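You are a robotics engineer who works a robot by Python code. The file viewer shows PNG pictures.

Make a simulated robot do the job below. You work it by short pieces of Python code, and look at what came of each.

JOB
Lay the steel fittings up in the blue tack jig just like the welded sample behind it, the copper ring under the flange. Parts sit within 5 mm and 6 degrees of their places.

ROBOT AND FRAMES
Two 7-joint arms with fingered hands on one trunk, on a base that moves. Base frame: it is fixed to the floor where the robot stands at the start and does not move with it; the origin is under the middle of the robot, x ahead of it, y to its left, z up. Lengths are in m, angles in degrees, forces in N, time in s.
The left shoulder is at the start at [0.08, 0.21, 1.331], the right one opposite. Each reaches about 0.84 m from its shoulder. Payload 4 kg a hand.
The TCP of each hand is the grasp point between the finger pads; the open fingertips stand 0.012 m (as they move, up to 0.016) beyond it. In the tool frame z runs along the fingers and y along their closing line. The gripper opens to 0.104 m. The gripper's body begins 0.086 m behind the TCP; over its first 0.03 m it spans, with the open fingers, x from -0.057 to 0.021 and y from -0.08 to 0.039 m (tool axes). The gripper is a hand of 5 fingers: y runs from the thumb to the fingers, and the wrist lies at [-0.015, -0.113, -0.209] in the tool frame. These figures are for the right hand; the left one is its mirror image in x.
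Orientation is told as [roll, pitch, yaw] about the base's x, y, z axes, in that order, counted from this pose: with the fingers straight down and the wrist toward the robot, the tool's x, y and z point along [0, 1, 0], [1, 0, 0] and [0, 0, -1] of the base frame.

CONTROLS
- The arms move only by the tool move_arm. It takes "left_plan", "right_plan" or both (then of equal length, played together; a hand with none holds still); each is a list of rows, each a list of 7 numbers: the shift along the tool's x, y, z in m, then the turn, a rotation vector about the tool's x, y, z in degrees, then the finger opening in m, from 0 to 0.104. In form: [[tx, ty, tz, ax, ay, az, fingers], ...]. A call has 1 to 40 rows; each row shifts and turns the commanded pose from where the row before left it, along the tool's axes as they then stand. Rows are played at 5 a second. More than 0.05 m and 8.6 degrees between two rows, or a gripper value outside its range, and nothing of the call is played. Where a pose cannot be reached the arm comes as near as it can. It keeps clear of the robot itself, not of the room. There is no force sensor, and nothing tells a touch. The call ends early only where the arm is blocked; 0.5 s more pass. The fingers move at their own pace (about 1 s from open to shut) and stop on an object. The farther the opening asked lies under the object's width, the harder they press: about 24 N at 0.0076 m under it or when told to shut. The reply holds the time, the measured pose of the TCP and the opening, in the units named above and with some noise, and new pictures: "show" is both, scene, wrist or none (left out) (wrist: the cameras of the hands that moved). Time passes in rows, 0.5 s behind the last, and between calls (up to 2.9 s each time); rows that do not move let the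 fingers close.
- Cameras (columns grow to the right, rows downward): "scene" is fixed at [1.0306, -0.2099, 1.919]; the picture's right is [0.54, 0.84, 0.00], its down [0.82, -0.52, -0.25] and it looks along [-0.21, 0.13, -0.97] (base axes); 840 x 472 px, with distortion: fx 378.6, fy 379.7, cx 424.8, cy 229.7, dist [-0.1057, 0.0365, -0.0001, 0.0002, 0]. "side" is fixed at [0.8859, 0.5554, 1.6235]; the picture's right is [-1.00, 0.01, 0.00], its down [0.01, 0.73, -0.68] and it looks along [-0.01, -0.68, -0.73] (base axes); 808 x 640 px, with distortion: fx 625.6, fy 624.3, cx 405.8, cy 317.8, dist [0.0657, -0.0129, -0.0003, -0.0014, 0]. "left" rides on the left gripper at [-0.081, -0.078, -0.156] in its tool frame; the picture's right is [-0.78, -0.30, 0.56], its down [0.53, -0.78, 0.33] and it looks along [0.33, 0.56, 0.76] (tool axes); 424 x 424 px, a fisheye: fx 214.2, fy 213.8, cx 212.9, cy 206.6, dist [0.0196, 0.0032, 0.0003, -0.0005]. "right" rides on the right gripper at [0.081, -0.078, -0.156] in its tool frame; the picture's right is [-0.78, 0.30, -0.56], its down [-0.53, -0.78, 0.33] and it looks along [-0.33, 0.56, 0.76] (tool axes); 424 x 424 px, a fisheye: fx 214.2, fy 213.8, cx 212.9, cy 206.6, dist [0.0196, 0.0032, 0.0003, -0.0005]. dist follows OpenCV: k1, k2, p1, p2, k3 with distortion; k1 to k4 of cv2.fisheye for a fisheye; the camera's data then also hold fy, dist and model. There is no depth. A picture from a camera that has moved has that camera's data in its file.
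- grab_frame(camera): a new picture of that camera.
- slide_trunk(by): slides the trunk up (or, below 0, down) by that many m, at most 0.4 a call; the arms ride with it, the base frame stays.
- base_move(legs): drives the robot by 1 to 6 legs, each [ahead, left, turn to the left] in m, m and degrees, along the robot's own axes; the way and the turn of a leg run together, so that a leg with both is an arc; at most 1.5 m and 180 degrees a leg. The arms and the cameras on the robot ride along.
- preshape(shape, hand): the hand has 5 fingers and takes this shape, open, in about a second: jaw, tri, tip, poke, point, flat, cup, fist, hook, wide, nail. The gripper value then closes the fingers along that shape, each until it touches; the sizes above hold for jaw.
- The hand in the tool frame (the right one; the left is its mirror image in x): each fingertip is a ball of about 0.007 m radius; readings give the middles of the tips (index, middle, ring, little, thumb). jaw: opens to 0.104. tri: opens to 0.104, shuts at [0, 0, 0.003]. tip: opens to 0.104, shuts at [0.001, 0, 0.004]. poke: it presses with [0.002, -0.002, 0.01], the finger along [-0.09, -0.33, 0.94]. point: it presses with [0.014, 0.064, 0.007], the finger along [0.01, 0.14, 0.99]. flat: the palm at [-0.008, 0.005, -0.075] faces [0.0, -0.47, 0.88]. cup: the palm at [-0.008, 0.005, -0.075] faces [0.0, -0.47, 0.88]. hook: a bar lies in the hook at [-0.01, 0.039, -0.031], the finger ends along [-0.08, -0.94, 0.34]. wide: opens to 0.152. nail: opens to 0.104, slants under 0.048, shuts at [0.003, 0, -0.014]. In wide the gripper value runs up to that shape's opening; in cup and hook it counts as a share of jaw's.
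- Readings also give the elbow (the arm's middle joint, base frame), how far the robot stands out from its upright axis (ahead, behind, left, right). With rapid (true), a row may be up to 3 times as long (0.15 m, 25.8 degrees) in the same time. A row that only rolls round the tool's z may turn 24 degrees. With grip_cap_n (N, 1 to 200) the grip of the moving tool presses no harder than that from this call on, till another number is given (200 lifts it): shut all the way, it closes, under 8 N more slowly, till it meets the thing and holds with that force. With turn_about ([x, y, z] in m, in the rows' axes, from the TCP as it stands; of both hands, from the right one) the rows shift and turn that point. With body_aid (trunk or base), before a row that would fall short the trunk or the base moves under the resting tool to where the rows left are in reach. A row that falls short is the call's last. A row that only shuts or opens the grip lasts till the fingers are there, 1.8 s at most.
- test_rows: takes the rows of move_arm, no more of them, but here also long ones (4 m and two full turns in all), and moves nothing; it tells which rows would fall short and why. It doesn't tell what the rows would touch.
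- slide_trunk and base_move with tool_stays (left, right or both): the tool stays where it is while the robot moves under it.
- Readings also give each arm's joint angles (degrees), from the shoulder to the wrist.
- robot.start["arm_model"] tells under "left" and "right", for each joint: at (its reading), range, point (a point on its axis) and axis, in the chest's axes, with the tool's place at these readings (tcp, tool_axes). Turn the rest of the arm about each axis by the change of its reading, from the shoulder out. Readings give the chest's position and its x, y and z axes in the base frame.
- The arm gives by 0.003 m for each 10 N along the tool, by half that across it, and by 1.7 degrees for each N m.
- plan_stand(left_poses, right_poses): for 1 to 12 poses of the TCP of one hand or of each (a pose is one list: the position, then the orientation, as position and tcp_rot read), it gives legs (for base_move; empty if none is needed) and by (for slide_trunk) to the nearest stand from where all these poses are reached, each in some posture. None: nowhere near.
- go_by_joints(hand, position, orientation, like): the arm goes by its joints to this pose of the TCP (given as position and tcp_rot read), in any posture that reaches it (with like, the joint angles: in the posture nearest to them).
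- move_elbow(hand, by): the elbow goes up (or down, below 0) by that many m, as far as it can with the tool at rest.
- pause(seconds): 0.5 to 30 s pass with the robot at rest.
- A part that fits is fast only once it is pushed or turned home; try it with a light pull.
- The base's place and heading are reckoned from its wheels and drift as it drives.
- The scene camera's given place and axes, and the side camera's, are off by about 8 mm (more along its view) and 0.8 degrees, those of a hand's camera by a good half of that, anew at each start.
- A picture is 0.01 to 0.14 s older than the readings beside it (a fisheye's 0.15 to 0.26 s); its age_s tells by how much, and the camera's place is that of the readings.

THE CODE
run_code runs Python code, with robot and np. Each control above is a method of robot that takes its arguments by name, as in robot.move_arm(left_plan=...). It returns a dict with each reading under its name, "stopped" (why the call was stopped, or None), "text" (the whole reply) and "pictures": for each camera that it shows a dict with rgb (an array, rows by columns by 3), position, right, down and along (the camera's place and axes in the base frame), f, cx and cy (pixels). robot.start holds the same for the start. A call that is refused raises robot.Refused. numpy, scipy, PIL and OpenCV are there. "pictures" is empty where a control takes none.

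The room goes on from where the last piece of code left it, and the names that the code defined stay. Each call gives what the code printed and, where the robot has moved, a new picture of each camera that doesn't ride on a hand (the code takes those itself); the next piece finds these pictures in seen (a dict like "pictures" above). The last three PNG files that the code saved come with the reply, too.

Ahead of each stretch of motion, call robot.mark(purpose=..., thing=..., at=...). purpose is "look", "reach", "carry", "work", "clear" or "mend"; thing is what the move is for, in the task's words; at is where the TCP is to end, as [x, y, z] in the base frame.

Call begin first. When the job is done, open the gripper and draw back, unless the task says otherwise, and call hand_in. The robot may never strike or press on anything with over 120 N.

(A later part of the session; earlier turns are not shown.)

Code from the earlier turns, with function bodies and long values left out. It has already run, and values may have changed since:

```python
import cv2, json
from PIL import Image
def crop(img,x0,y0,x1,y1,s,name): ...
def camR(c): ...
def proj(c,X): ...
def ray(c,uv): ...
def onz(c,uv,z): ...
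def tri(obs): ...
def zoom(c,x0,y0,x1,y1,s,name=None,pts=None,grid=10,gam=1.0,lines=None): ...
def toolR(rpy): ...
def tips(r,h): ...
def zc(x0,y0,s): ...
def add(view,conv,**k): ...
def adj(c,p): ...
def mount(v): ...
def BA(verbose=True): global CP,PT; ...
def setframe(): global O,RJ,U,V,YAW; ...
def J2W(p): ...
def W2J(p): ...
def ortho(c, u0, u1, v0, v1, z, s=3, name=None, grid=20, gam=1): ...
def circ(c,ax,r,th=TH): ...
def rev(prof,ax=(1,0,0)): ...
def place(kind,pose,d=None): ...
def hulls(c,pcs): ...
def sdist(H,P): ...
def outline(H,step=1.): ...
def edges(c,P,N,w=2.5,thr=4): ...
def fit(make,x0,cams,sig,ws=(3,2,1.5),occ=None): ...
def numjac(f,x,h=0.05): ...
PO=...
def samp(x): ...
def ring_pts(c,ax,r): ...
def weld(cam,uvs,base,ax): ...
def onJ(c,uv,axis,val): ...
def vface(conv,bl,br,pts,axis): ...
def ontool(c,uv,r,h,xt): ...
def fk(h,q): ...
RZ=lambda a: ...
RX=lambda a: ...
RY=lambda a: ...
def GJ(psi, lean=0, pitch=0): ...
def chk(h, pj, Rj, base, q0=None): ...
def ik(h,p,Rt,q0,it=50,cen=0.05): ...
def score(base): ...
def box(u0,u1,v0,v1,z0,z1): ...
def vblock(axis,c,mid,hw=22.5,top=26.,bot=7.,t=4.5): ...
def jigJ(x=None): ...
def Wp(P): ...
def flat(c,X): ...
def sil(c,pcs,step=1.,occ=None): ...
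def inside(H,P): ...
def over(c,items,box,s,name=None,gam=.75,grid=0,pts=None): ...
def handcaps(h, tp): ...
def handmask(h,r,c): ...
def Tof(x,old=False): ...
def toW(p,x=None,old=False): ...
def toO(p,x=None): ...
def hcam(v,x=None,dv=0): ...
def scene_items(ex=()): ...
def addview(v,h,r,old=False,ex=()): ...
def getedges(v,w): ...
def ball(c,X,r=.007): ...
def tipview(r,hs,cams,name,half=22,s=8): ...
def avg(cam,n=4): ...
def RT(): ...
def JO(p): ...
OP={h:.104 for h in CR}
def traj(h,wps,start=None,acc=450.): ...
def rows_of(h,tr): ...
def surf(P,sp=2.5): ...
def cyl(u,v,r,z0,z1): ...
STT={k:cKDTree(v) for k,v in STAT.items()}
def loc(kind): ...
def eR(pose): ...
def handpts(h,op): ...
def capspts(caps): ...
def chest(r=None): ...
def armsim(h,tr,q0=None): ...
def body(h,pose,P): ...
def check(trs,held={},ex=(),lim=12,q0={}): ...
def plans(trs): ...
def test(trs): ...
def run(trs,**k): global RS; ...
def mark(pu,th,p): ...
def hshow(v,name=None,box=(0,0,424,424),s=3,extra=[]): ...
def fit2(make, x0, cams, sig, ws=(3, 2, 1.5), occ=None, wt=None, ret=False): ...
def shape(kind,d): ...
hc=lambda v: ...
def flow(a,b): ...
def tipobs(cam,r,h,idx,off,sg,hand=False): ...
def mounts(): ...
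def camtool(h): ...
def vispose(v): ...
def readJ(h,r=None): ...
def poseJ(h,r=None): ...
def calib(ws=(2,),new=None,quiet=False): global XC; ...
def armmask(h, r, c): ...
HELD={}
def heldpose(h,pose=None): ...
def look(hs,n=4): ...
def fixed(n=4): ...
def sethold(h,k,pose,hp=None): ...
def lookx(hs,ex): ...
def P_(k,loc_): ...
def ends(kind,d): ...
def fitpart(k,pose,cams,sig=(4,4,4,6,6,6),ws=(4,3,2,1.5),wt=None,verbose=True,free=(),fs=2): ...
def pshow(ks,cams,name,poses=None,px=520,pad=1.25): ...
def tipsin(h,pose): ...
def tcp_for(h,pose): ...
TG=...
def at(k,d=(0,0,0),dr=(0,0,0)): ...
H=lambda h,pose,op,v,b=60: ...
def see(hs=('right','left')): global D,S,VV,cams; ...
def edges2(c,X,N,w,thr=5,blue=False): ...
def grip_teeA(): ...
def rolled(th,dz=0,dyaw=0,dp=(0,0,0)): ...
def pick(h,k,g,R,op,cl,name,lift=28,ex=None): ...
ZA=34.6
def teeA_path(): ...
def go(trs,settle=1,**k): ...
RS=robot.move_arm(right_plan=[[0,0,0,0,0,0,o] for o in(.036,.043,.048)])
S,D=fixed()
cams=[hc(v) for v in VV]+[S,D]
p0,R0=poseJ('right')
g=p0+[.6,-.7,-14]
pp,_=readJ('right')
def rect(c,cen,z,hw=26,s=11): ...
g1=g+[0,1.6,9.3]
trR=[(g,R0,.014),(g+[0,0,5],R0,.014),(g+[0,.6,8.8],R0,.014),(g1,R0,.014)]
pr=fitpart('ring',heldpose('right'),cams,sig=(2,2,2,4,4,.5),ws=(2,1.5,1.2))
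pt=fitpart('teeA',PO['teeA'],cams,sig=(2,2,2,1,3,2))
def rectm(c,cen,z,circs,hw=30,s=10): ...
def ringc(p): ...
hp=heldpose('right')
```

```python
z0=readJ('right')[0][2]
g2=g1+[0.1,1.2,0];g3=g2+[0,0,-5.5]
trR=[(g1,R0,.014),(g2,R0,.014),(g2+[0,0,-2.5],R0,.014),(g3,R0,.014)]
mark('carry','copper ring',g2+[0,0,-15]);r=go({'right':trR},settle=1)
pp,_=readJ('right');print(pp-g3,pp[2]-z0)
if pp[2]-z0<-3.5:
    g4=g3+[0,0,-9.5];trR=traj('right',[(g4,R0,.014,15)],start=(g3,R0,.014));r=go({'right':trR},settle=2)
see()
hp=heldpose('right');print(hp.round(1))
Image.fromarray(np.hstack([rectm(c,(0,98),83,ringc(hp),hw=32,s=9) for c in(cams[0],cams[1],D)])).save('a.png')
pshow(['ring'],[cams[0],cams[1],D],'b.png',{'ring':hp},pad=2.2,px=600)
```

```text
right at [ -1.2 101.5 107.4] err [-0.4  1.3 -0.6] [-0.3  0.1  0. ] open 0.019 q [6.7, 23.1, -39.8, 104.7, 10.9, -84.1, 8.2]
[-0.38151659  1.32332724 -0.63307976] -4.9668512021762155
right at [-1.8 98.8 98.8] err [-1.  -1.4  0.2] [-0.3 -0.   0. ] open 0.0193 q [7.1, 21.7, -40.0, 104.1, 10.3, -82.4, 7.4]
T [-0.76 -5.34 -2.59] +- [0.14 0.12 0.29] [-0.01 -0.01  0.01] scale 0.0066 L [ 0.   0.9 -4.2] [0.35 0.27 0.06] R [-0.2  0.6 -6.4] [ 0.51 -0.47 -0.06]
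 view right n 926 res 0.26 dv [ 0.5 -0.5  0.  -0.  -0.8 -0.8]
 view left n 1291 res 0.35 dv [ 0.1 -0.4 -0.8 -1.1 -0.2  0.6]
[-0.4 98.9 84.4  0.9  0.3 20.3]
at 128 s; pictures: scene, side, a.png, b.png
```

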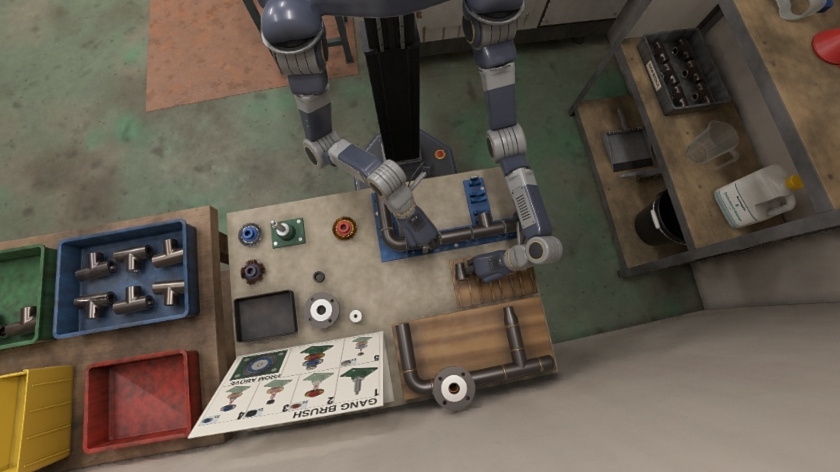

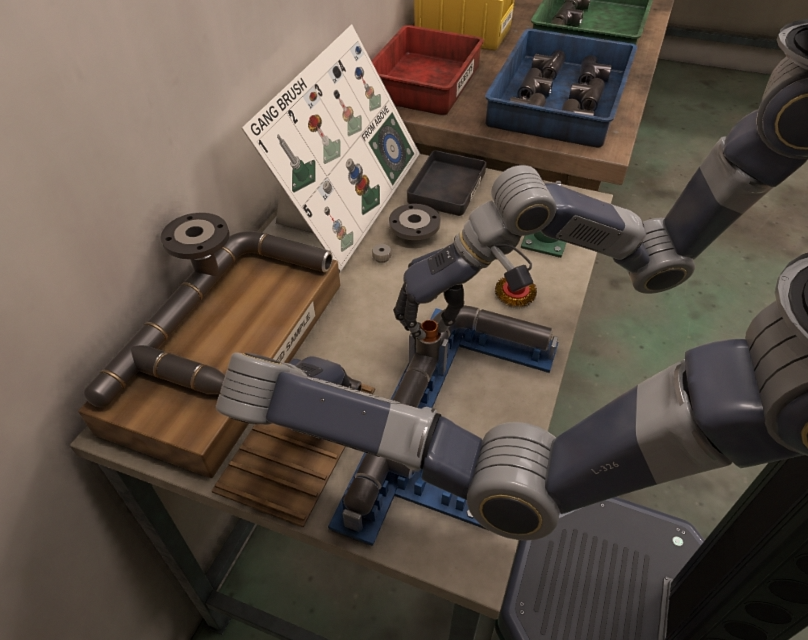

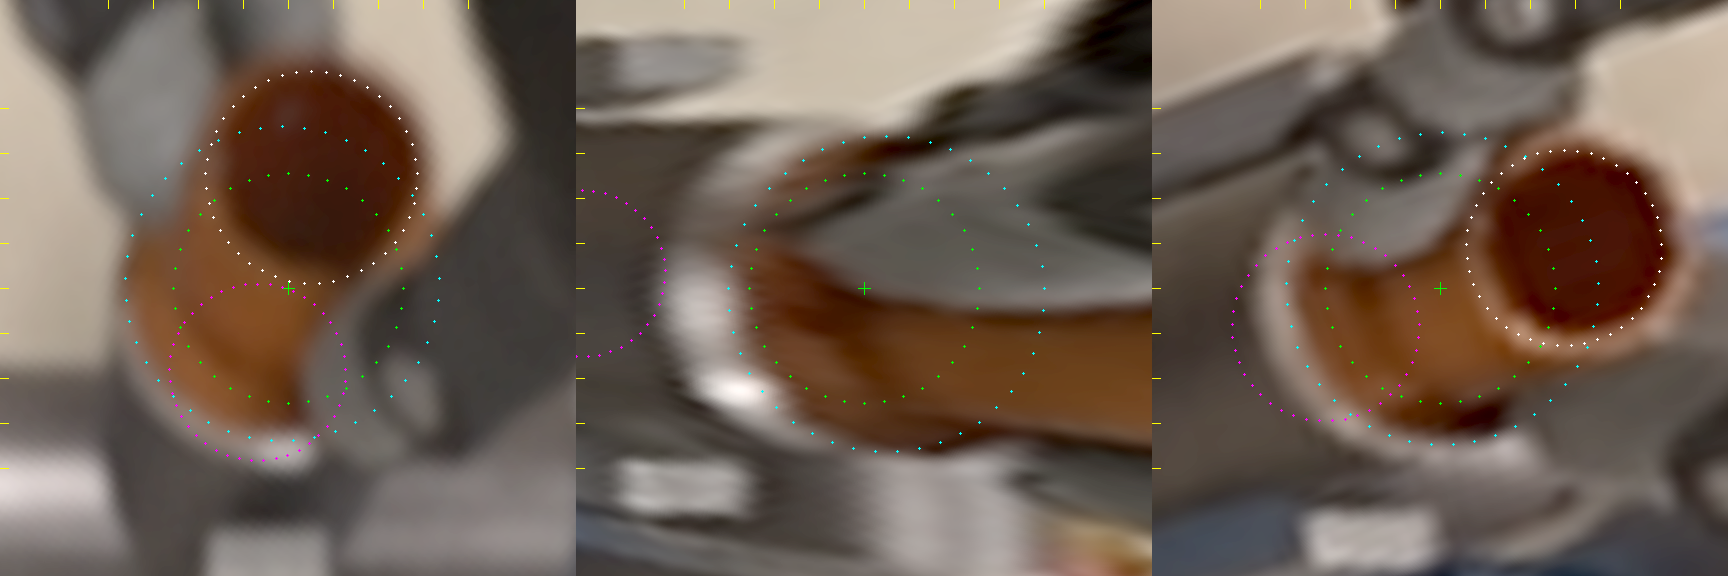

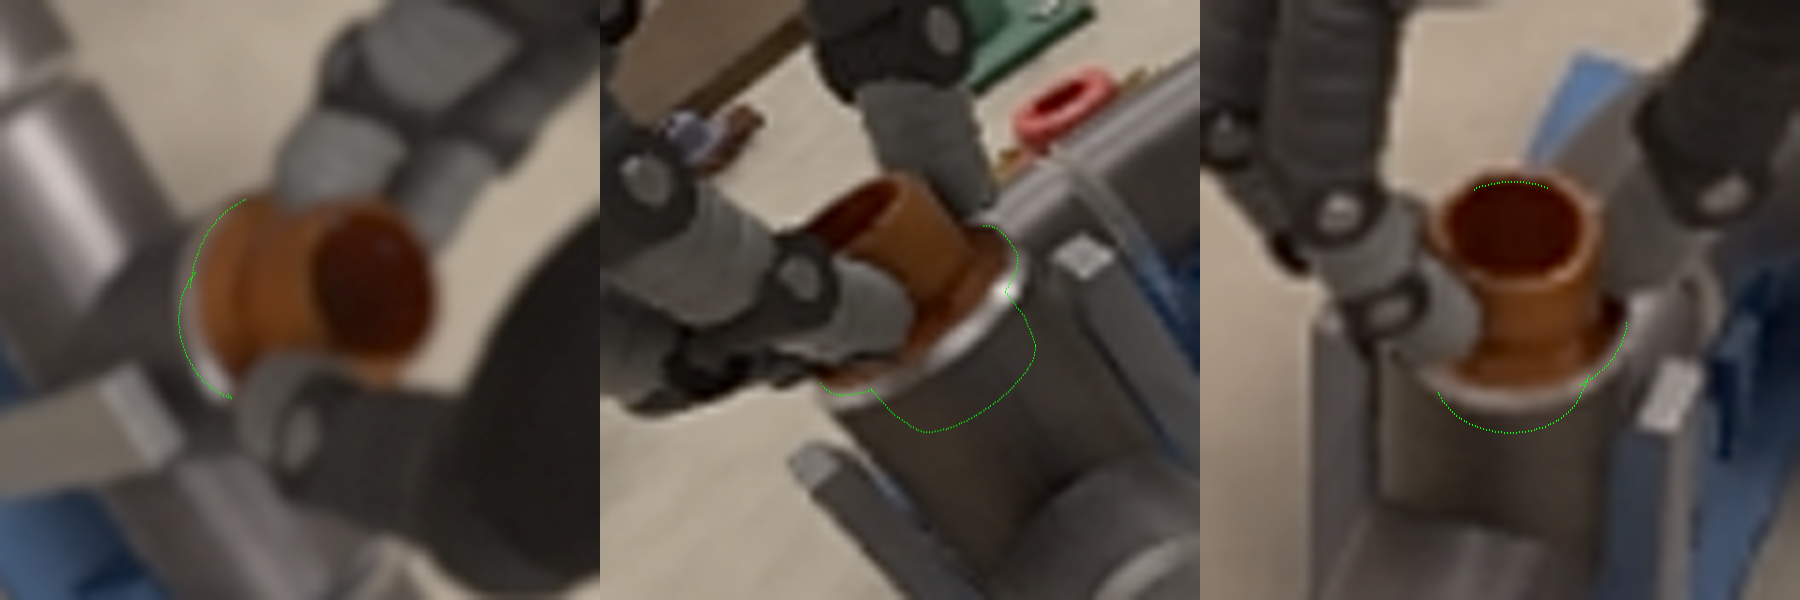

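```python
p0,R0=poseJ('right');p1,R1=poseJ('left')
pq=p0+[0,0,-1.2]
pre=[(p0,R0,.014),(pq,R0,.014),(pq,R0,.024),(pq,R0,.034)]
Rf=GJ(35.3);gf=np.array([141.3,-215.5,27.0])
trR=traj('right',[(pq+[0,0,32],R0,.038,90,16),(np.array([45,-40,150.]),GJ(33),.07,200,80),(gf+[-8,6,75],Rf,.104,200,30),(gf+[0,0,38],Rf,.104,100)],start=pre[-1])
trR=pre+trR[1:]
wl=[(p1+[0,0,9],R1,.026,35,4),H('left',[85,256,88,0,0,0],.026,130,35),H('left',at('short',(-2,-3,54)),.026,170,30),H('left',at('short',(-4,0,11)),.026,75)]
trL=traj('left',wl);trL=[trL[0]]*3+trL
H2={'left':HELD['left']};PO['ring']=[-0.2,98.5,83.7,0,0,0]
n=max(len(trR),len(trL));trR+=[trR[-1]]*(n-len(trR));trL+=[trL[-1]]*(n-len(trL))
check({'right':trR,'left':trL},held=H2,lim=25);test({'right':trR,'left':trL})
```

```text
left 17 rows; ik err 0.0 margin 22 q [ 73.  52. -95.  98.  85. -76. -68.] elbow [-332.  544.  239.] {'rack': (8.1, 'idx1', 0), 'red': (12.6, 'mid2', 0), 'table': (13.3, 'idx1', 0), 'held-rack': (0.5, 0), 'held-teeB': (5.1, 15), 'jig': (11.1, 'idx1', 16), 'teeB': (15.3, 'ring2', 17), 'held-jig': (8.9, 17)}
right 17 rows; ik err 0.0 margin 26 q [ 47.  51. -51.  61.  62. -68. -43.] elbow [-239. -284.  224.] {'jig': (9.9, 'mid1', 3), 'teeA': (1.1, 'mid1', 1), 'ring': (-6.8, 'th1', 1), 'flange': (24.7, 'mid1', 17)}
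arm-arm (93, 'palm', 'idx3', 3)
every row is in reach
left fingertips at the last pose, as now bent (base frame): [[0.813, 0.111, 0.871], [0.83, 0.104, 0.871], [0.855, 0.124, 0.94], [0.866, 0.12, 0.945], [0.839, 0.152, 0.872]]
right fingertips at the last pose, as now bent (base frame): [[0.86, -0.409, 0.889], [0.865, -0.425, 0.888], [0.85, -0.446, 0.957], [0.85, -0.458, 0.962], [0.831, -0.425, 0.889]]
at 128 s; pictures: scene, side
```

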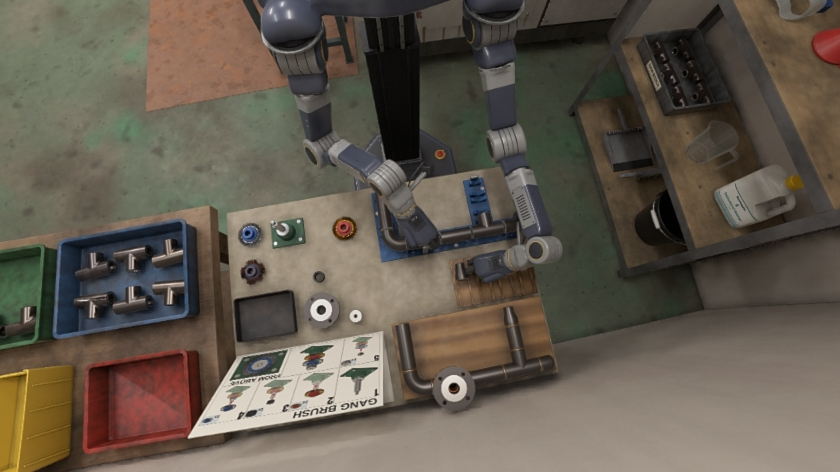

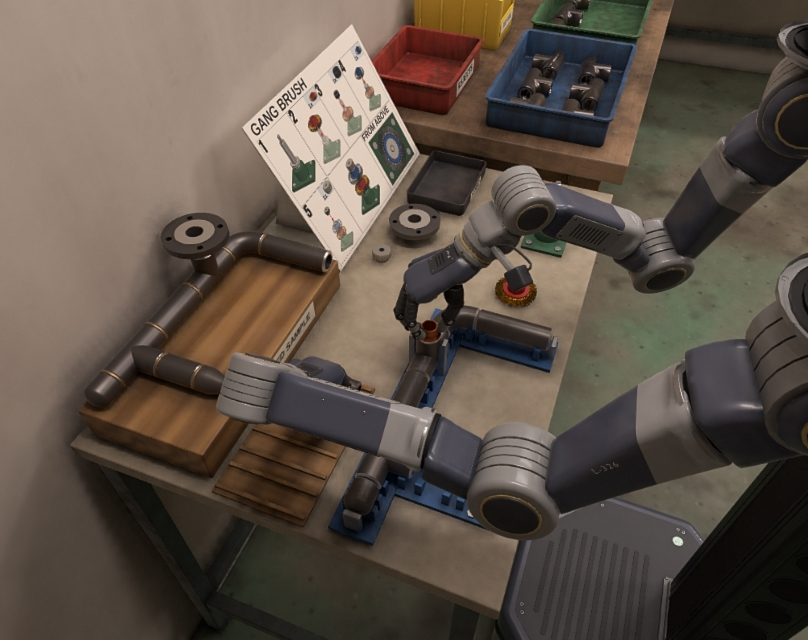

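```python
wl=[(p1+[0,0,9],R1,.026,35,4),H('left',[85,256,88,0,0,0],.026,130,35),H('left',at('short',(-6,-2,56)),.026,170,28),H('left',at('short',(-4.5,0,11)),.026,75)]
trL=traj('left',wl);trL=[trL[0]]*3+trL
n=max(len(trR),len(trL));trR+=[trR[-1]]*(n-len(trR));trL+=[trL[-1]]*(n-len(trL))
del HELD['right']
check({'right':trR,'left':trL},held=HELD,lim=12)
mark('carry','short pipe',wl[-1][0]);r=go({'right':trR,'left':trL},settle=2)
see()
ps=fitpart('short',heldpose('left'),cams,sig=(3,2,2,1,3,2));print(heldpose('left').round(1))
pb=fitpart('teeB',PO['teeB'],cams,sig=(2,2,1,1,1,2))
pf=fitpart('flange',PO['flange'],cams,sig=(3,3,1.5,1,1,.5));tipsin('right',pf)
pshow(['short','teeB'],[cams[1],S,D],'a.png',{'short':ps,'teeB':pb},pad=1.15);pshow(['flange'],[cams[0],S,D],'b.png',{'flange':pf},pad=2.0,px=600);pshow(['ring'],[cams[1],S,D],'c.png',pad=2.2)
```

```text
left 17 rows; ik err 0.0 margin 22 q [ 74.  52. -95.  98.  86. -75. -68.] elbow [-332.  545.  239.] {'rack': (8.1, 'idx1', 0), 'held-rack': (0.5, 0), 'held-teeB': (6.1, 16), 'jig': (11.0, 'idx1', 17), 'held-jig': (8.9, 17)}
right 17 rows; ik err 0.0 margin 26 q [ 47.  51. -51.  61.  62. -68. -43.] elbow [-239. -284.  224.] {'teeA': (1.1, 'mid1', 1), 'ring': (-6.8, 'th1', 1), 'jig': (9.9, 'mid1', 3)}
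arm-arm (93, 'palm', 'idx3', 3)
right at [ 142.7 -214.9   65.2] err [1.4 0.6 0.2] [ 0.1 -0.1 -0.4] open 0.1004 q [34.8, 44.4, -23.3, 59.8, 44.6, -76.6, -49.8]
left at [-82.9 284.8  48.8] err [ 1.1 -0.3 -0.7] [0.1 0.3 0.2] open 0.0316 q [39.2, 15.4, -28.0, 97.9, 47.6, -112.1, -83.3]
T [-0.74 -5.35 -2.59] +- [0.14 0.12 0.29] [-0.   -0.01  0.01] scale 0.0066 L [ 0.   0.9 -4.2] [0.35 0.28 0.06] R [-0.2  0.6 -6.4] [ 0.51 -0.47 -0.06]
 view right n 253 res 0.27 dv [-0.6  0.7 -0.4  0.1  0.4  0.5]
 view left n 685 res 0.26 dv [-0.  -0.8 -0.  -0.1 -0.1 -0.1]
short [-83.7 285.9  47.1   0.1   0.4  -0.9] rot [-0.   0.  -1.1]  sd [0.4 0.6 1.1 1.  0.7 0.5] res 0.17
[-83.  285.   45.6   0.1   0.3   0.2]
teeB [  0.7 284.7  34.6  -0.1  -0.   90.3] rot [ 0.  -0.1  0.3]  sd [0.5 1.1 0.7 0.9 1.  0.9] res 0.25
flange [ 141.5 -215.5   29.9   -0.1   -0.5   -0. ] rot [-0.1 -0.5 -0. ]  sd [0.2 0.1 0.2 0.3 0.3 0.5] res 0.23
  tip in part [45.1 40.7 31.7]
  tip in part [55.5 26.9 31.8]
  tip in part [-47.1 -35.4  32.8]
at 133 s; pictures: scene, side, a.png, b.png, c.png
```

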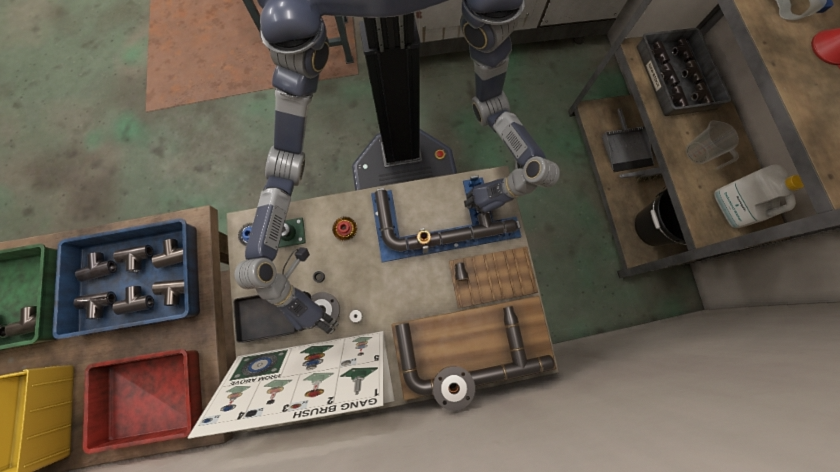

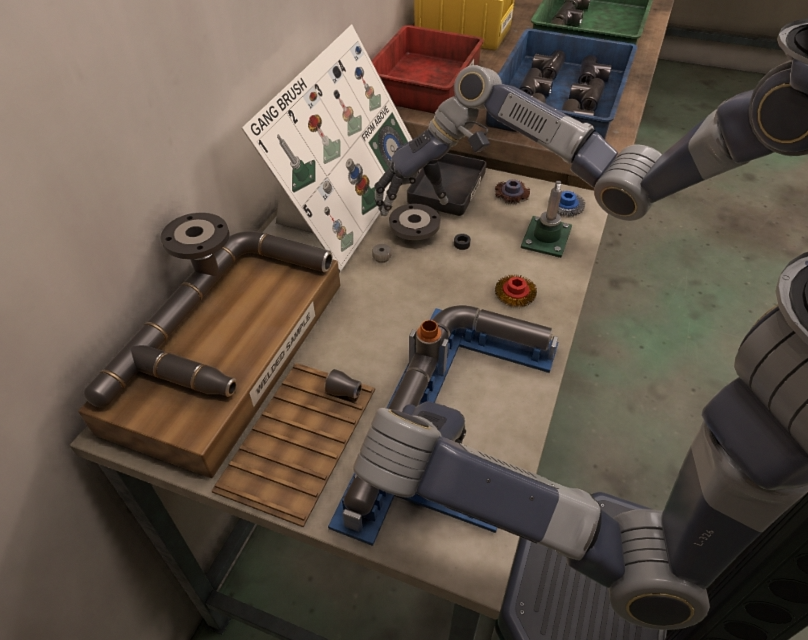

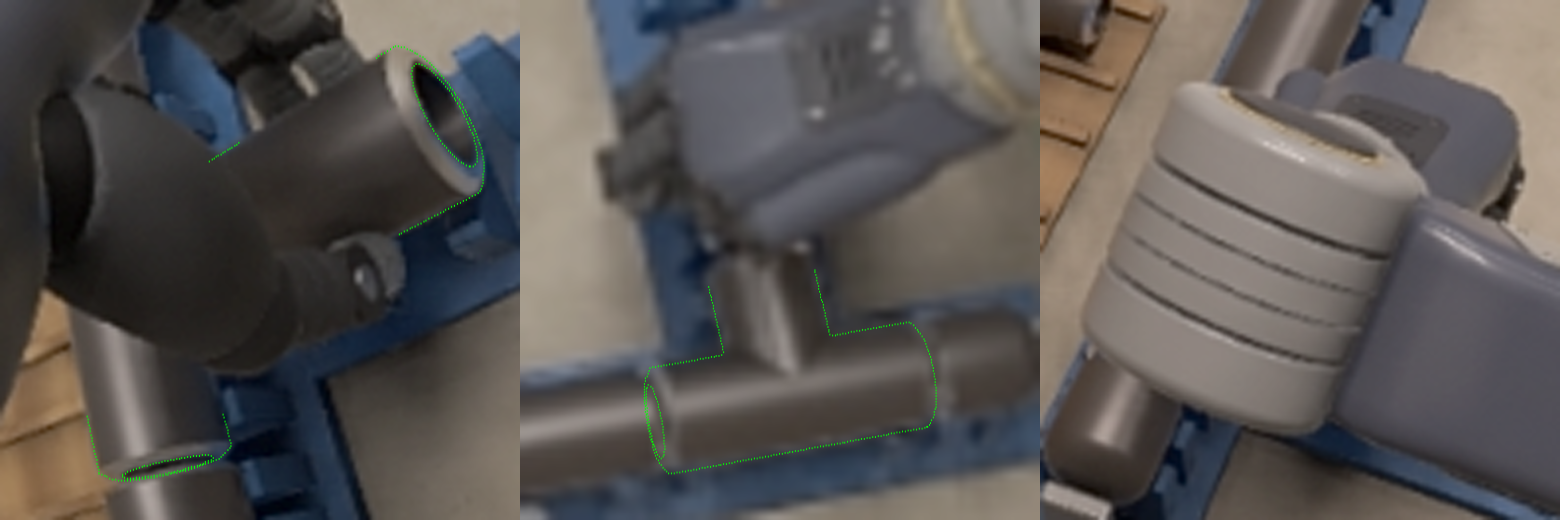

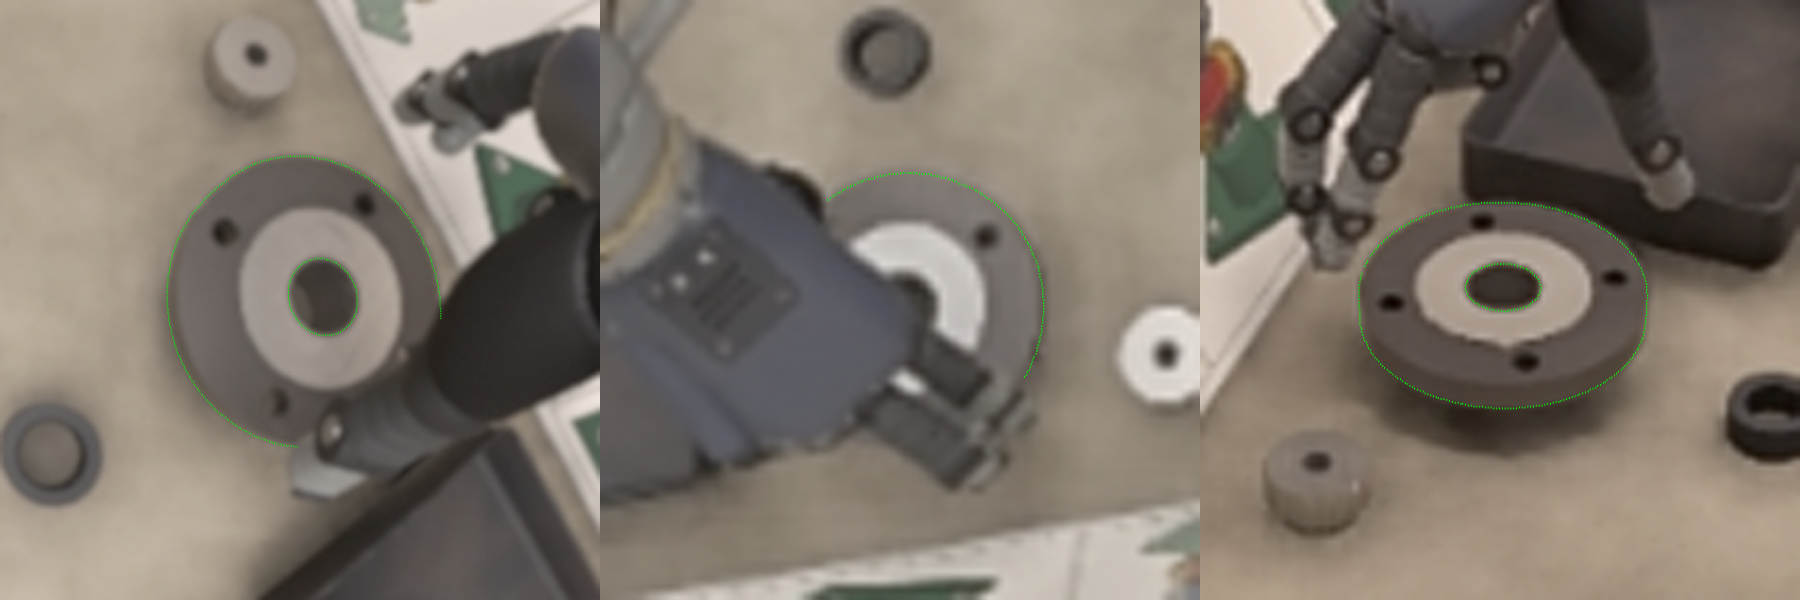

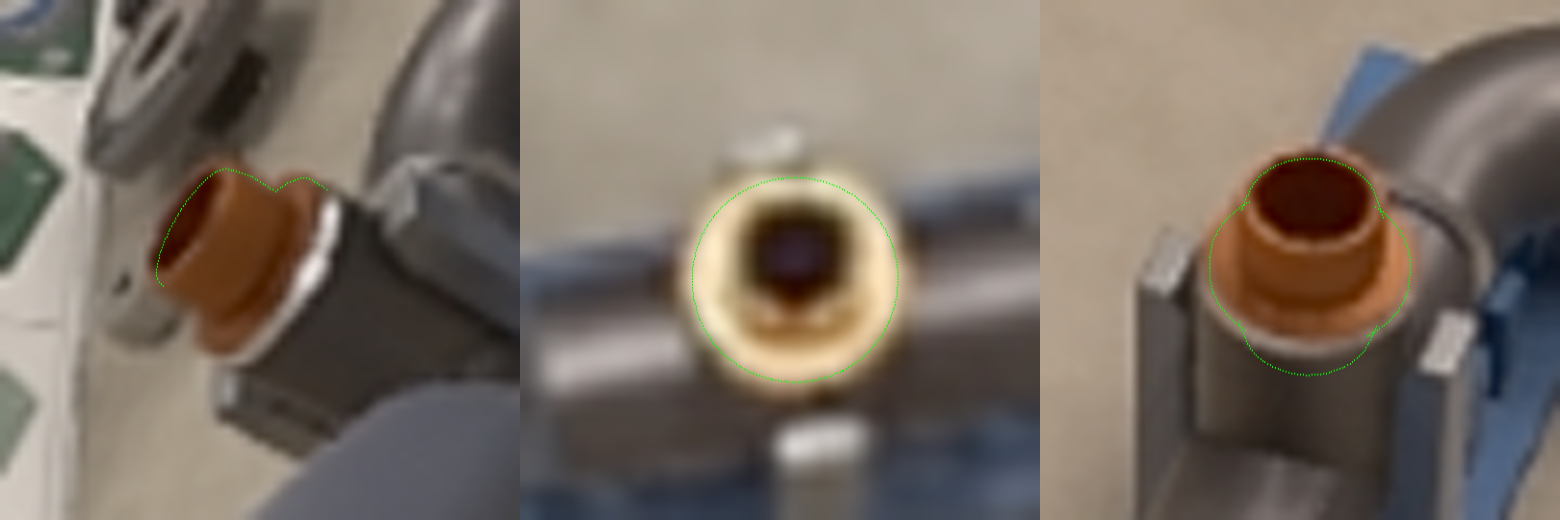

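```python
print(RS['right_fingertips'],RS['right_opening'])
p0,R0=poseJ('right')
def widepts(op):
    y=op/2+7;z=3-max(0,op-104)/48*16;P=[]
    for x,dz in((6,0),(-11,0),(-28,-3),(-43,-20)):
        for a,b in(((x,y,z+dz),(x,y+4,z+dz-16)),((x,y+4,z+dz-16),(x,y,z+dz-38)),((x,y,z+dz-38),(x,30,-77))):
            P+=list(np.linspace(a,b,6))
    P+=list(np.linspace((0,-y,z),(0,-40,-70),10))
    return np.array(P,float)
def wclear(p,R,op):
    X=widepts(op)@R.T+p;return {k:round(float(t.query(X)[0].min()-9),1) for k,t in STT.items() if t.query(X)[0].min()<60}
print('here, 152',wclear(p0,R0,152))
for psi in(35,45,55):
    print(psi,'grip pose, 118',wclear(np.array([141.5,-215.5,26]),GJ(psi),118))
P=STT['poster'].data
for z in(0,30,60,90,120):print(z,P[(abs(P[:,2]-z)<4)&(abs(P[:,1]+200)<30),0].min().round())
```

```text
[[0.0086, 0.0585, 0.0033], [-0.0086, 0.0592, 0.0031], [-0.0252, -0.0069, -0.0551], [-0.0358, -0.0078, -0.0625], [-0.0011, -0.0606, 0.0024]] 0.1004
here, 152 {'poster': 30.3, 'tray': 50.6}
35 grip pose, 118 {'poster': 19.5, 'tray': 27.8, 'bits': 26.8}
45 grip pose, 118 {'poster': 21.6, 'tray': 19.1, 'bits': 17.3}
55 grip pose, 118 {'poster': 25.1, 'tray': 11.6, 'bits': 10.7}
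0 227.0
30 242.0
60 259.0
90 275.0
120 292.0
at 133 s; pictures: none, as the robot has not moved
```

```python
PO['flange']=[141.5,-215.5,30.0,0,0,0]
sethold('left','short',[-83.5,285.6,46.3,0,.3,-.5])
mark('reach','flange',[141.5,-215.5,26])
RS=robot.preshape(shape='wide',hand='right');OP['right']=.152
print(RS['right_fingertips'],RS['right_opening'],RS['right_shape'],readJ('right')[0])
S,D=fixed()
p=proj(D,J2W(np.array([[141.5,-215.5,60]])/1000))[0].round().astype(int)
Image.fromarray(D['rgb'][p[1]-65:p[1]+55,p[0]-70:p[0]+70]).resize((1120,960),Image.LANCZOS).save('a.png')
```

```text
[[0.0052, 0.0826, -0.0135], [-0.0105, 0.0818, -0.0123], [-0.0294, 0.0734, -0.0107], [-0.0463, 0.0714, -0.0311], [0.0001, -0.083, -0.014]] 0.1515 wide [ 142.72817291 -214.84815201   65.23719504]
at 134 s; pictures: scene, side, a.png
```

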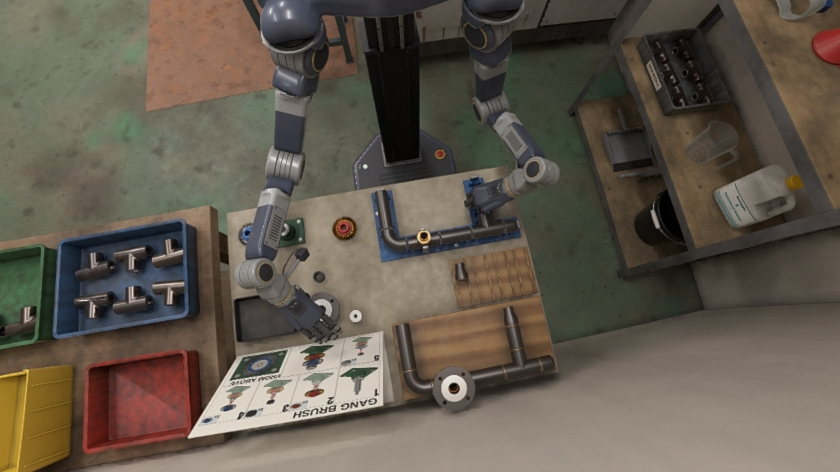

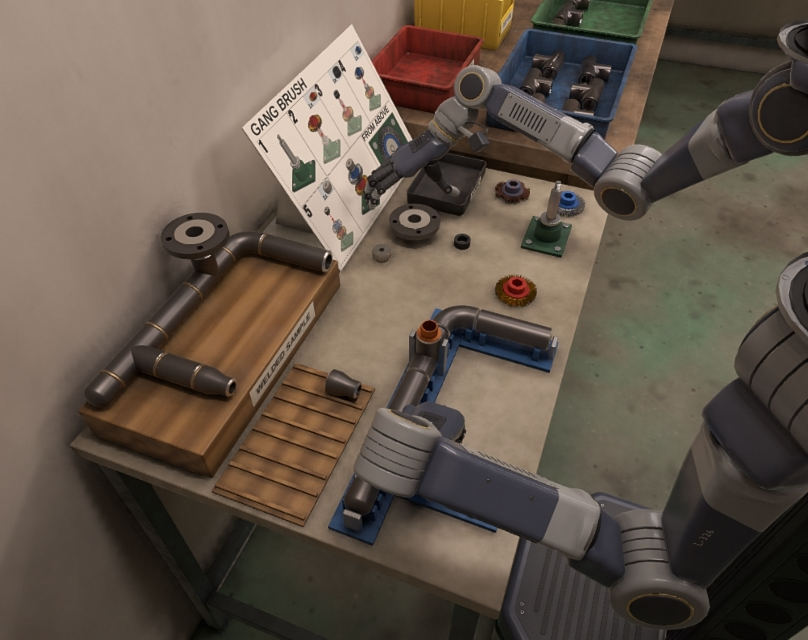

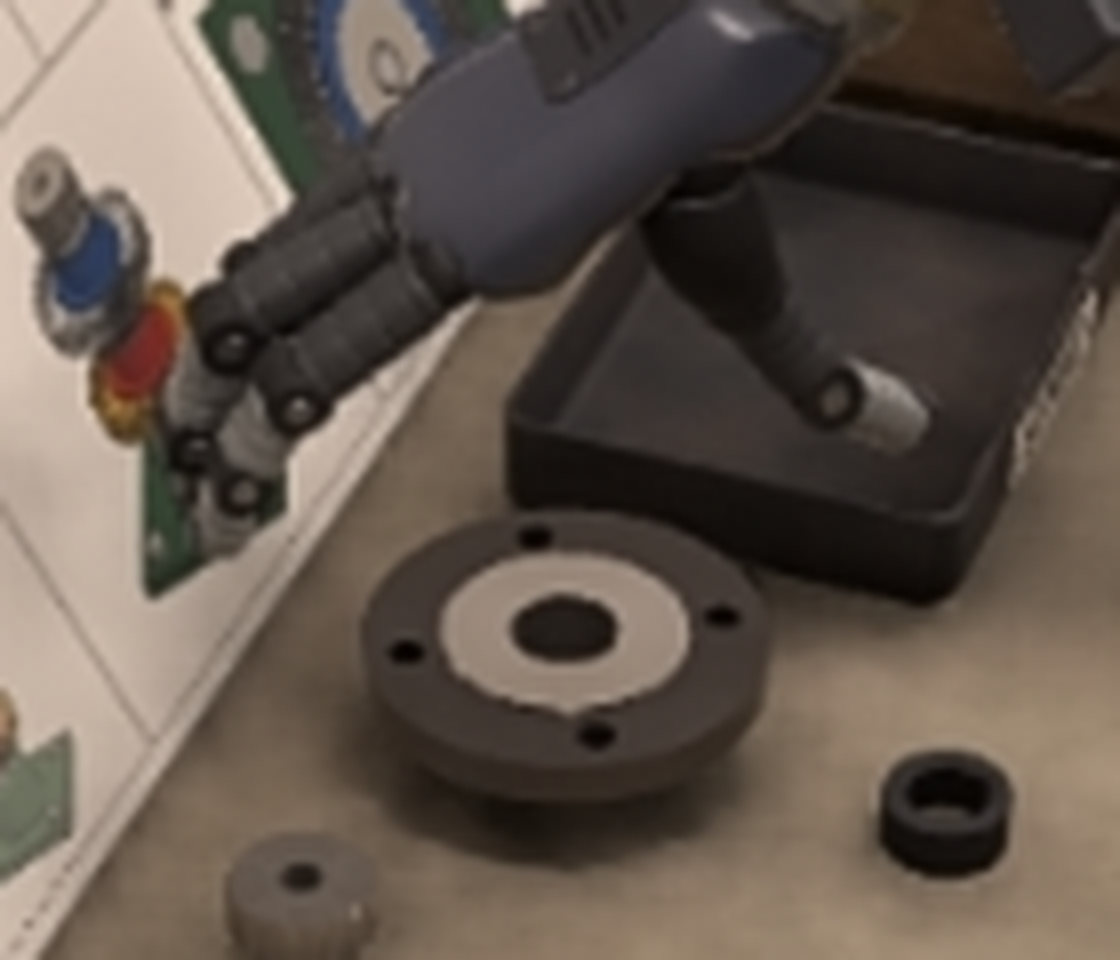

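```python
p0,R0=readJ('right');p0=p0+[-.4,0,0];Rf=GJ(35.3)
g=np.array([141.5,-215.5,27.5])-Rf@np.array([-3,-.5,0])
trR=traj('right',[(g+[0,0,22],Rf,.122,45,8),(g,Rf,.116,40)],start=(p0,R0,.152))
TG['short']=[-78.5,285.4,ZA,0,0,0]
wl=[H('left',at('short',(-.7,0,3.5)),.026,25,2),H('left',at('short',(0,0,-.3)),.026,15)]
trL=traj('left',wl);check({'left':trL},held=HELD)
mark('carry','short pipe',wl[-1][0]);r=go({'right':trR,'left':trL},settle=2)
VV=lookx(['right','left'],['flange']);S,D=fixed();cams=[hc(v) for v in VV]+[S,D]
ps=fitpart('short',heldpose('left'),cams,sig=(3,2,2,1,3,2));print(heldpose('left').round(1))
pf=fitpart('flange',PO['flange'],cams,sig=(3,3,1.5,1,1,.5))
def tips5(h,pose):
    hp,hR=poseJ(h)
    for t in np.array(RS[h+'_fingertips'])*1000:
        q=eR(pose).T@(hp+hR@t-np.array(pose[:3]));print('  tip',t.round(1),'r',np.hypot(*q[:2]).round(1),'ang',np.degrees(np.arctan2(q[1],q[0])).round(1),'z',q[2].round(1))
tips5('right',pf)
pshow(['short','teeB'],[cams[1],S,D],'a.png',{'short':ps},pad=1.15);pshow(['flange'],[cams[0],S,D],'b.png',{'flange':pf},pad=1.7,px=620)
```

```text
left 3 rows; ik err 0.0 margin 4 q [  63.   23.  -61.   96.   58. -101.  -77.] elbow [-348.  415.  142.] {'jig': (-0.8, 'mid1', 3), 'held-jig': (0.8, 3), 'held-teeB': (1.2, 3), 'teeB': (2.6, 'ring2', 3)}
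arm-arm (316, 'upper', 'upper', 0)
right at [ 139.5 -212.4   28. ] err [-0.7  0.3  0.5] [ 0.2  0.  -0. ] open 0.116 q [34.3, 42.0, -23.2, 56.1, 44.9, -72.2, -53.8]
left at [-80.4 284.6  40.1] err [-1.7  0.1  2.6] [ 0.  -0.2  0. ] open 0.0316 q [39.2, 14.9, -28.1, 96.5, 46.8, -110.2, -84.6]
T [-0.75 -5.36 -2.6 ] +- [0.14 0.12 0.29] [ 0.   -0.01  0.  ] scale 0.0067 L [ 0.1  0.9 -4.3] [0.36 0.28 0.07] R [-0.2  0.6 -6.4] [ 0.5  -0.47 -0.05]
 view right n 72 res 0.3 dv [-0.3 -0.5 -0.7 -0.3  0.3 -0.2]
 view left n 633 res 0.26 dv [-0.8  0.1 -1.8  0.3  0.3  0. ]
short [-80.6 285.8  38.4  -0.1   1.4   1. ] rot [-0.   1.6  1. ]  sd [0.4 0.6 1.1 1.  0.7 0.6] res 0.19
[-80.1 285.3  36.8  -0.1  -0.2  -0. ]
flange [ 141.3 -216.1   29.6   -0.1   -0.9    0. ] rot [-0.1 -0.9  0. ]  sd [0.2 0.1 0.2 0.4 0.4 0.5] res 0.23
  tip [ 7.  63.4 -0.3] r 64.7 ang 44.6 z -2.2
  tip [-11.9  65.6   1.5] r 66.5 ang 28.0 z -4.3
  tip [-27.5  65.4  -2.7] r 70.1 ang 15.2 z -0.3
  tip [-43.4  62.9 -23.1] r 75.2 ang 2.9 z 19.9
  tip [  0.3 -65.1  -0.8] r 64.8 ang -148.0 z -0.6
at 136 s; pictures: scene, side, a.png, b.png
```

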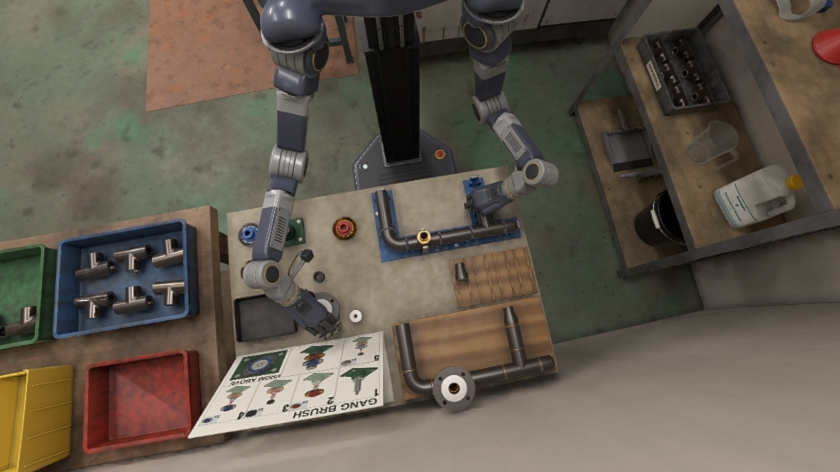

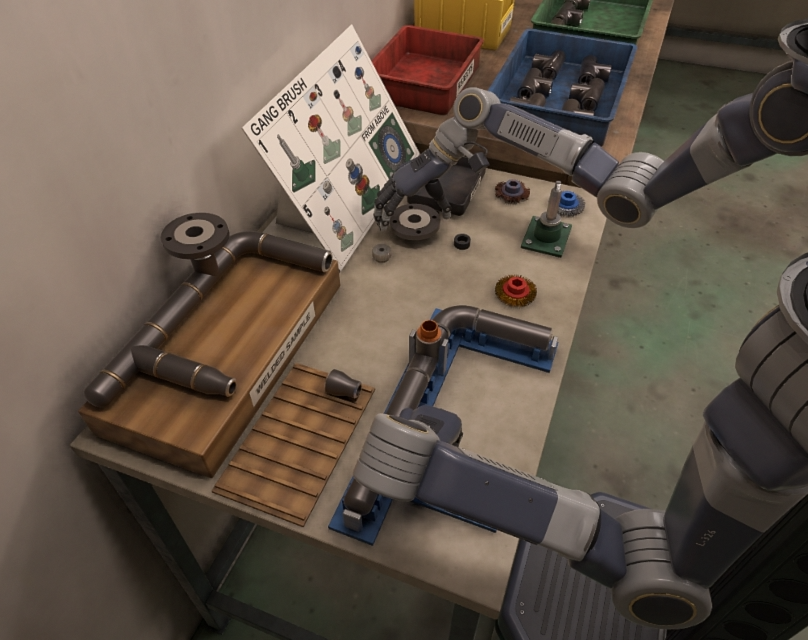

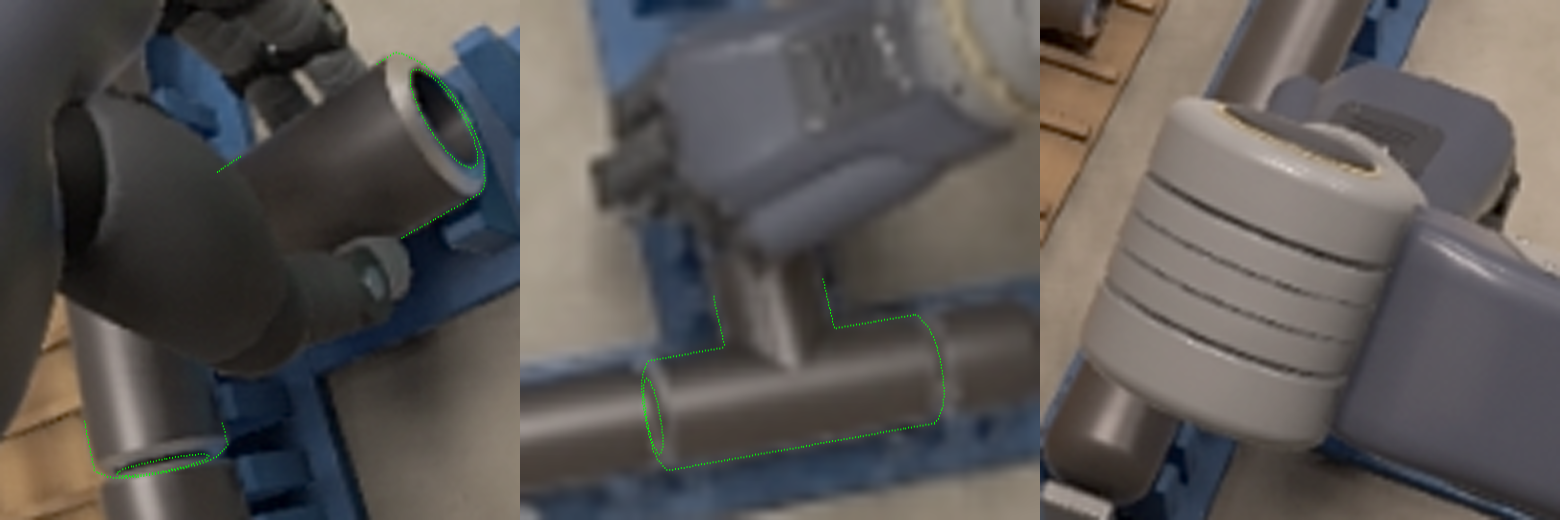

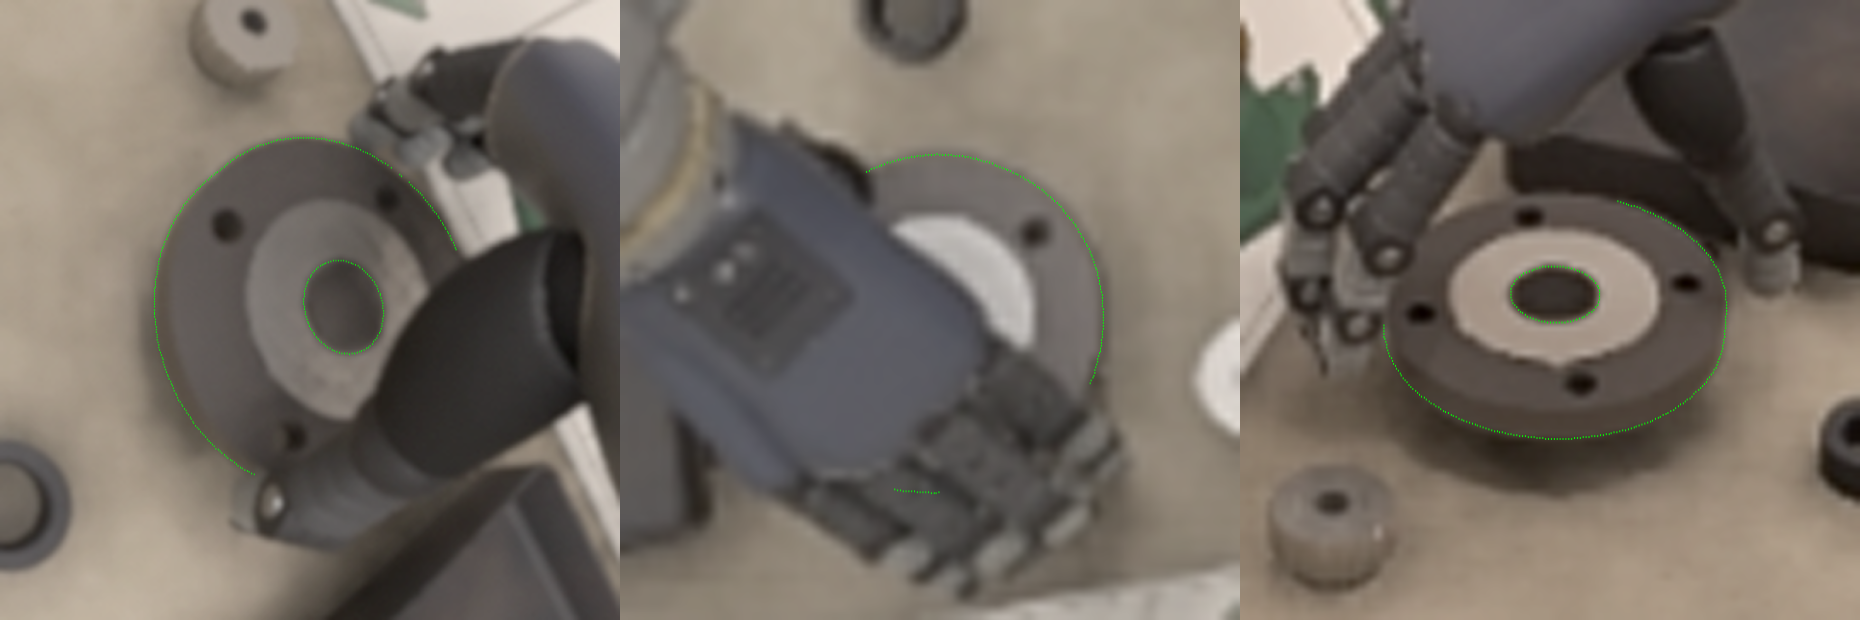

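```python
p0,R0=poseJ('right');p1,R1=poseJ('left')
g=p0+[.2,.1,-2.2]
trR=[(p0,R0,.116),(g,R0,.110),(g,R0,.103),(g,R0,.096),(g,R0,.086),(g,R0,.086)]
q1=p1+[0,0,1.0]
trL=[(p1,R1,.026),(p1,R1,.034),(q1,R1,.041),(q1,R1,.047)]
mark('reach','flange',g);r=run({'right':trR,'left':trL})
del HELD['left'];PO['short']=[-80.2,285.4,ZA,0,0,0]
VV=lookx(['right','left'],['flange','short']);S,D=fixed();cams=[hc(v) for v in VV]+[S,D]
ps=fitpart('short',PO['short'],cams,sig=(3,2,2,1,3,2));tipsin('left',ps)
pf=fitpart('flange',PO['flange'],cams,sig=(3,3,1.5,2,2,.5));tips5('right',pf)
pshow(['short','teeB'],[cams[1],S,D],'a.png',{'short':ps},pad=1.15);pshow(['flange'],[cams[0],S,D],'b.png',{'flange':pf},pad=1.7,px=620)
```

```text
right at [ 139.2 -212.8   27. ] err [-0.7  0.1  1.6] [-0.1  0.2 -0.1] open 0.0955 q [34.2, 42.1, -23.3, 55.8, 44.6, -72.2, -53.6]
left at [-80.8 284.6  39.7] err [-0.5  0.1 -1.3] [ 0.1 -0.1  0.1] open 0.047 q [39.2, 14.8, -28.1, 96.4, 46.8, -110.1, -84.7]
T [-0.75 -5.36 -2.61] +- [0.14 0.12 0.29] [ 0.   -0.01 -0.  ] scale 0.0067 L [ 0.1  0.9 -4.3] [0.36 0.29 0.07] R [-0.2  0.6 -6.4] [ 0.5  -0.47 -0.05]
 view right n 74 res 0.29 dv [-0.1  0.6  0.   0.1  0.   0.2]
 view left n 631 res 0.27 dv [-0.8 -0.  -1.7  0.2  0.3 -0.2]
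short [-80.1 286.6  36.2  -0.    0.1   0.2] rot [-0.   0.1  0.2]  sd [0.4 0.5 1.  1.  0.7 0.5] res 0.16
  tip in part [ -9.3 -33.6  -0.8]
  tip in part [  8.7 -33.8  -0.7]
  tip in part [-1.1 29.7  0.7]
flange [ 140.9 -214.8   29.7   -0.3   -0.6    0. ] rot [-0.3 -0.6  0. ]  sd [0.2 0.1 0.2 0.4 0.5 0.5] res 0.22
  tip [ 5.5 54.1  4.3] r 54.5 ang 44.3 z -8.5
  tip [-11.4  54.3   4.2] r 54.7 ang 26.5 z -8.6
  tip [-27.9  49.8   0.1] r 55.5 ang 8.6 z -4.7
  tip [-43.1  50.2 -15.7] r 64.3 ang -3.5 z 10.9
  tip [ -0.5 -56.1   2.6] r 56.4 ang -147.3 z -5.9
at 138 s; pictures: scene, side, a.png, b.png
```

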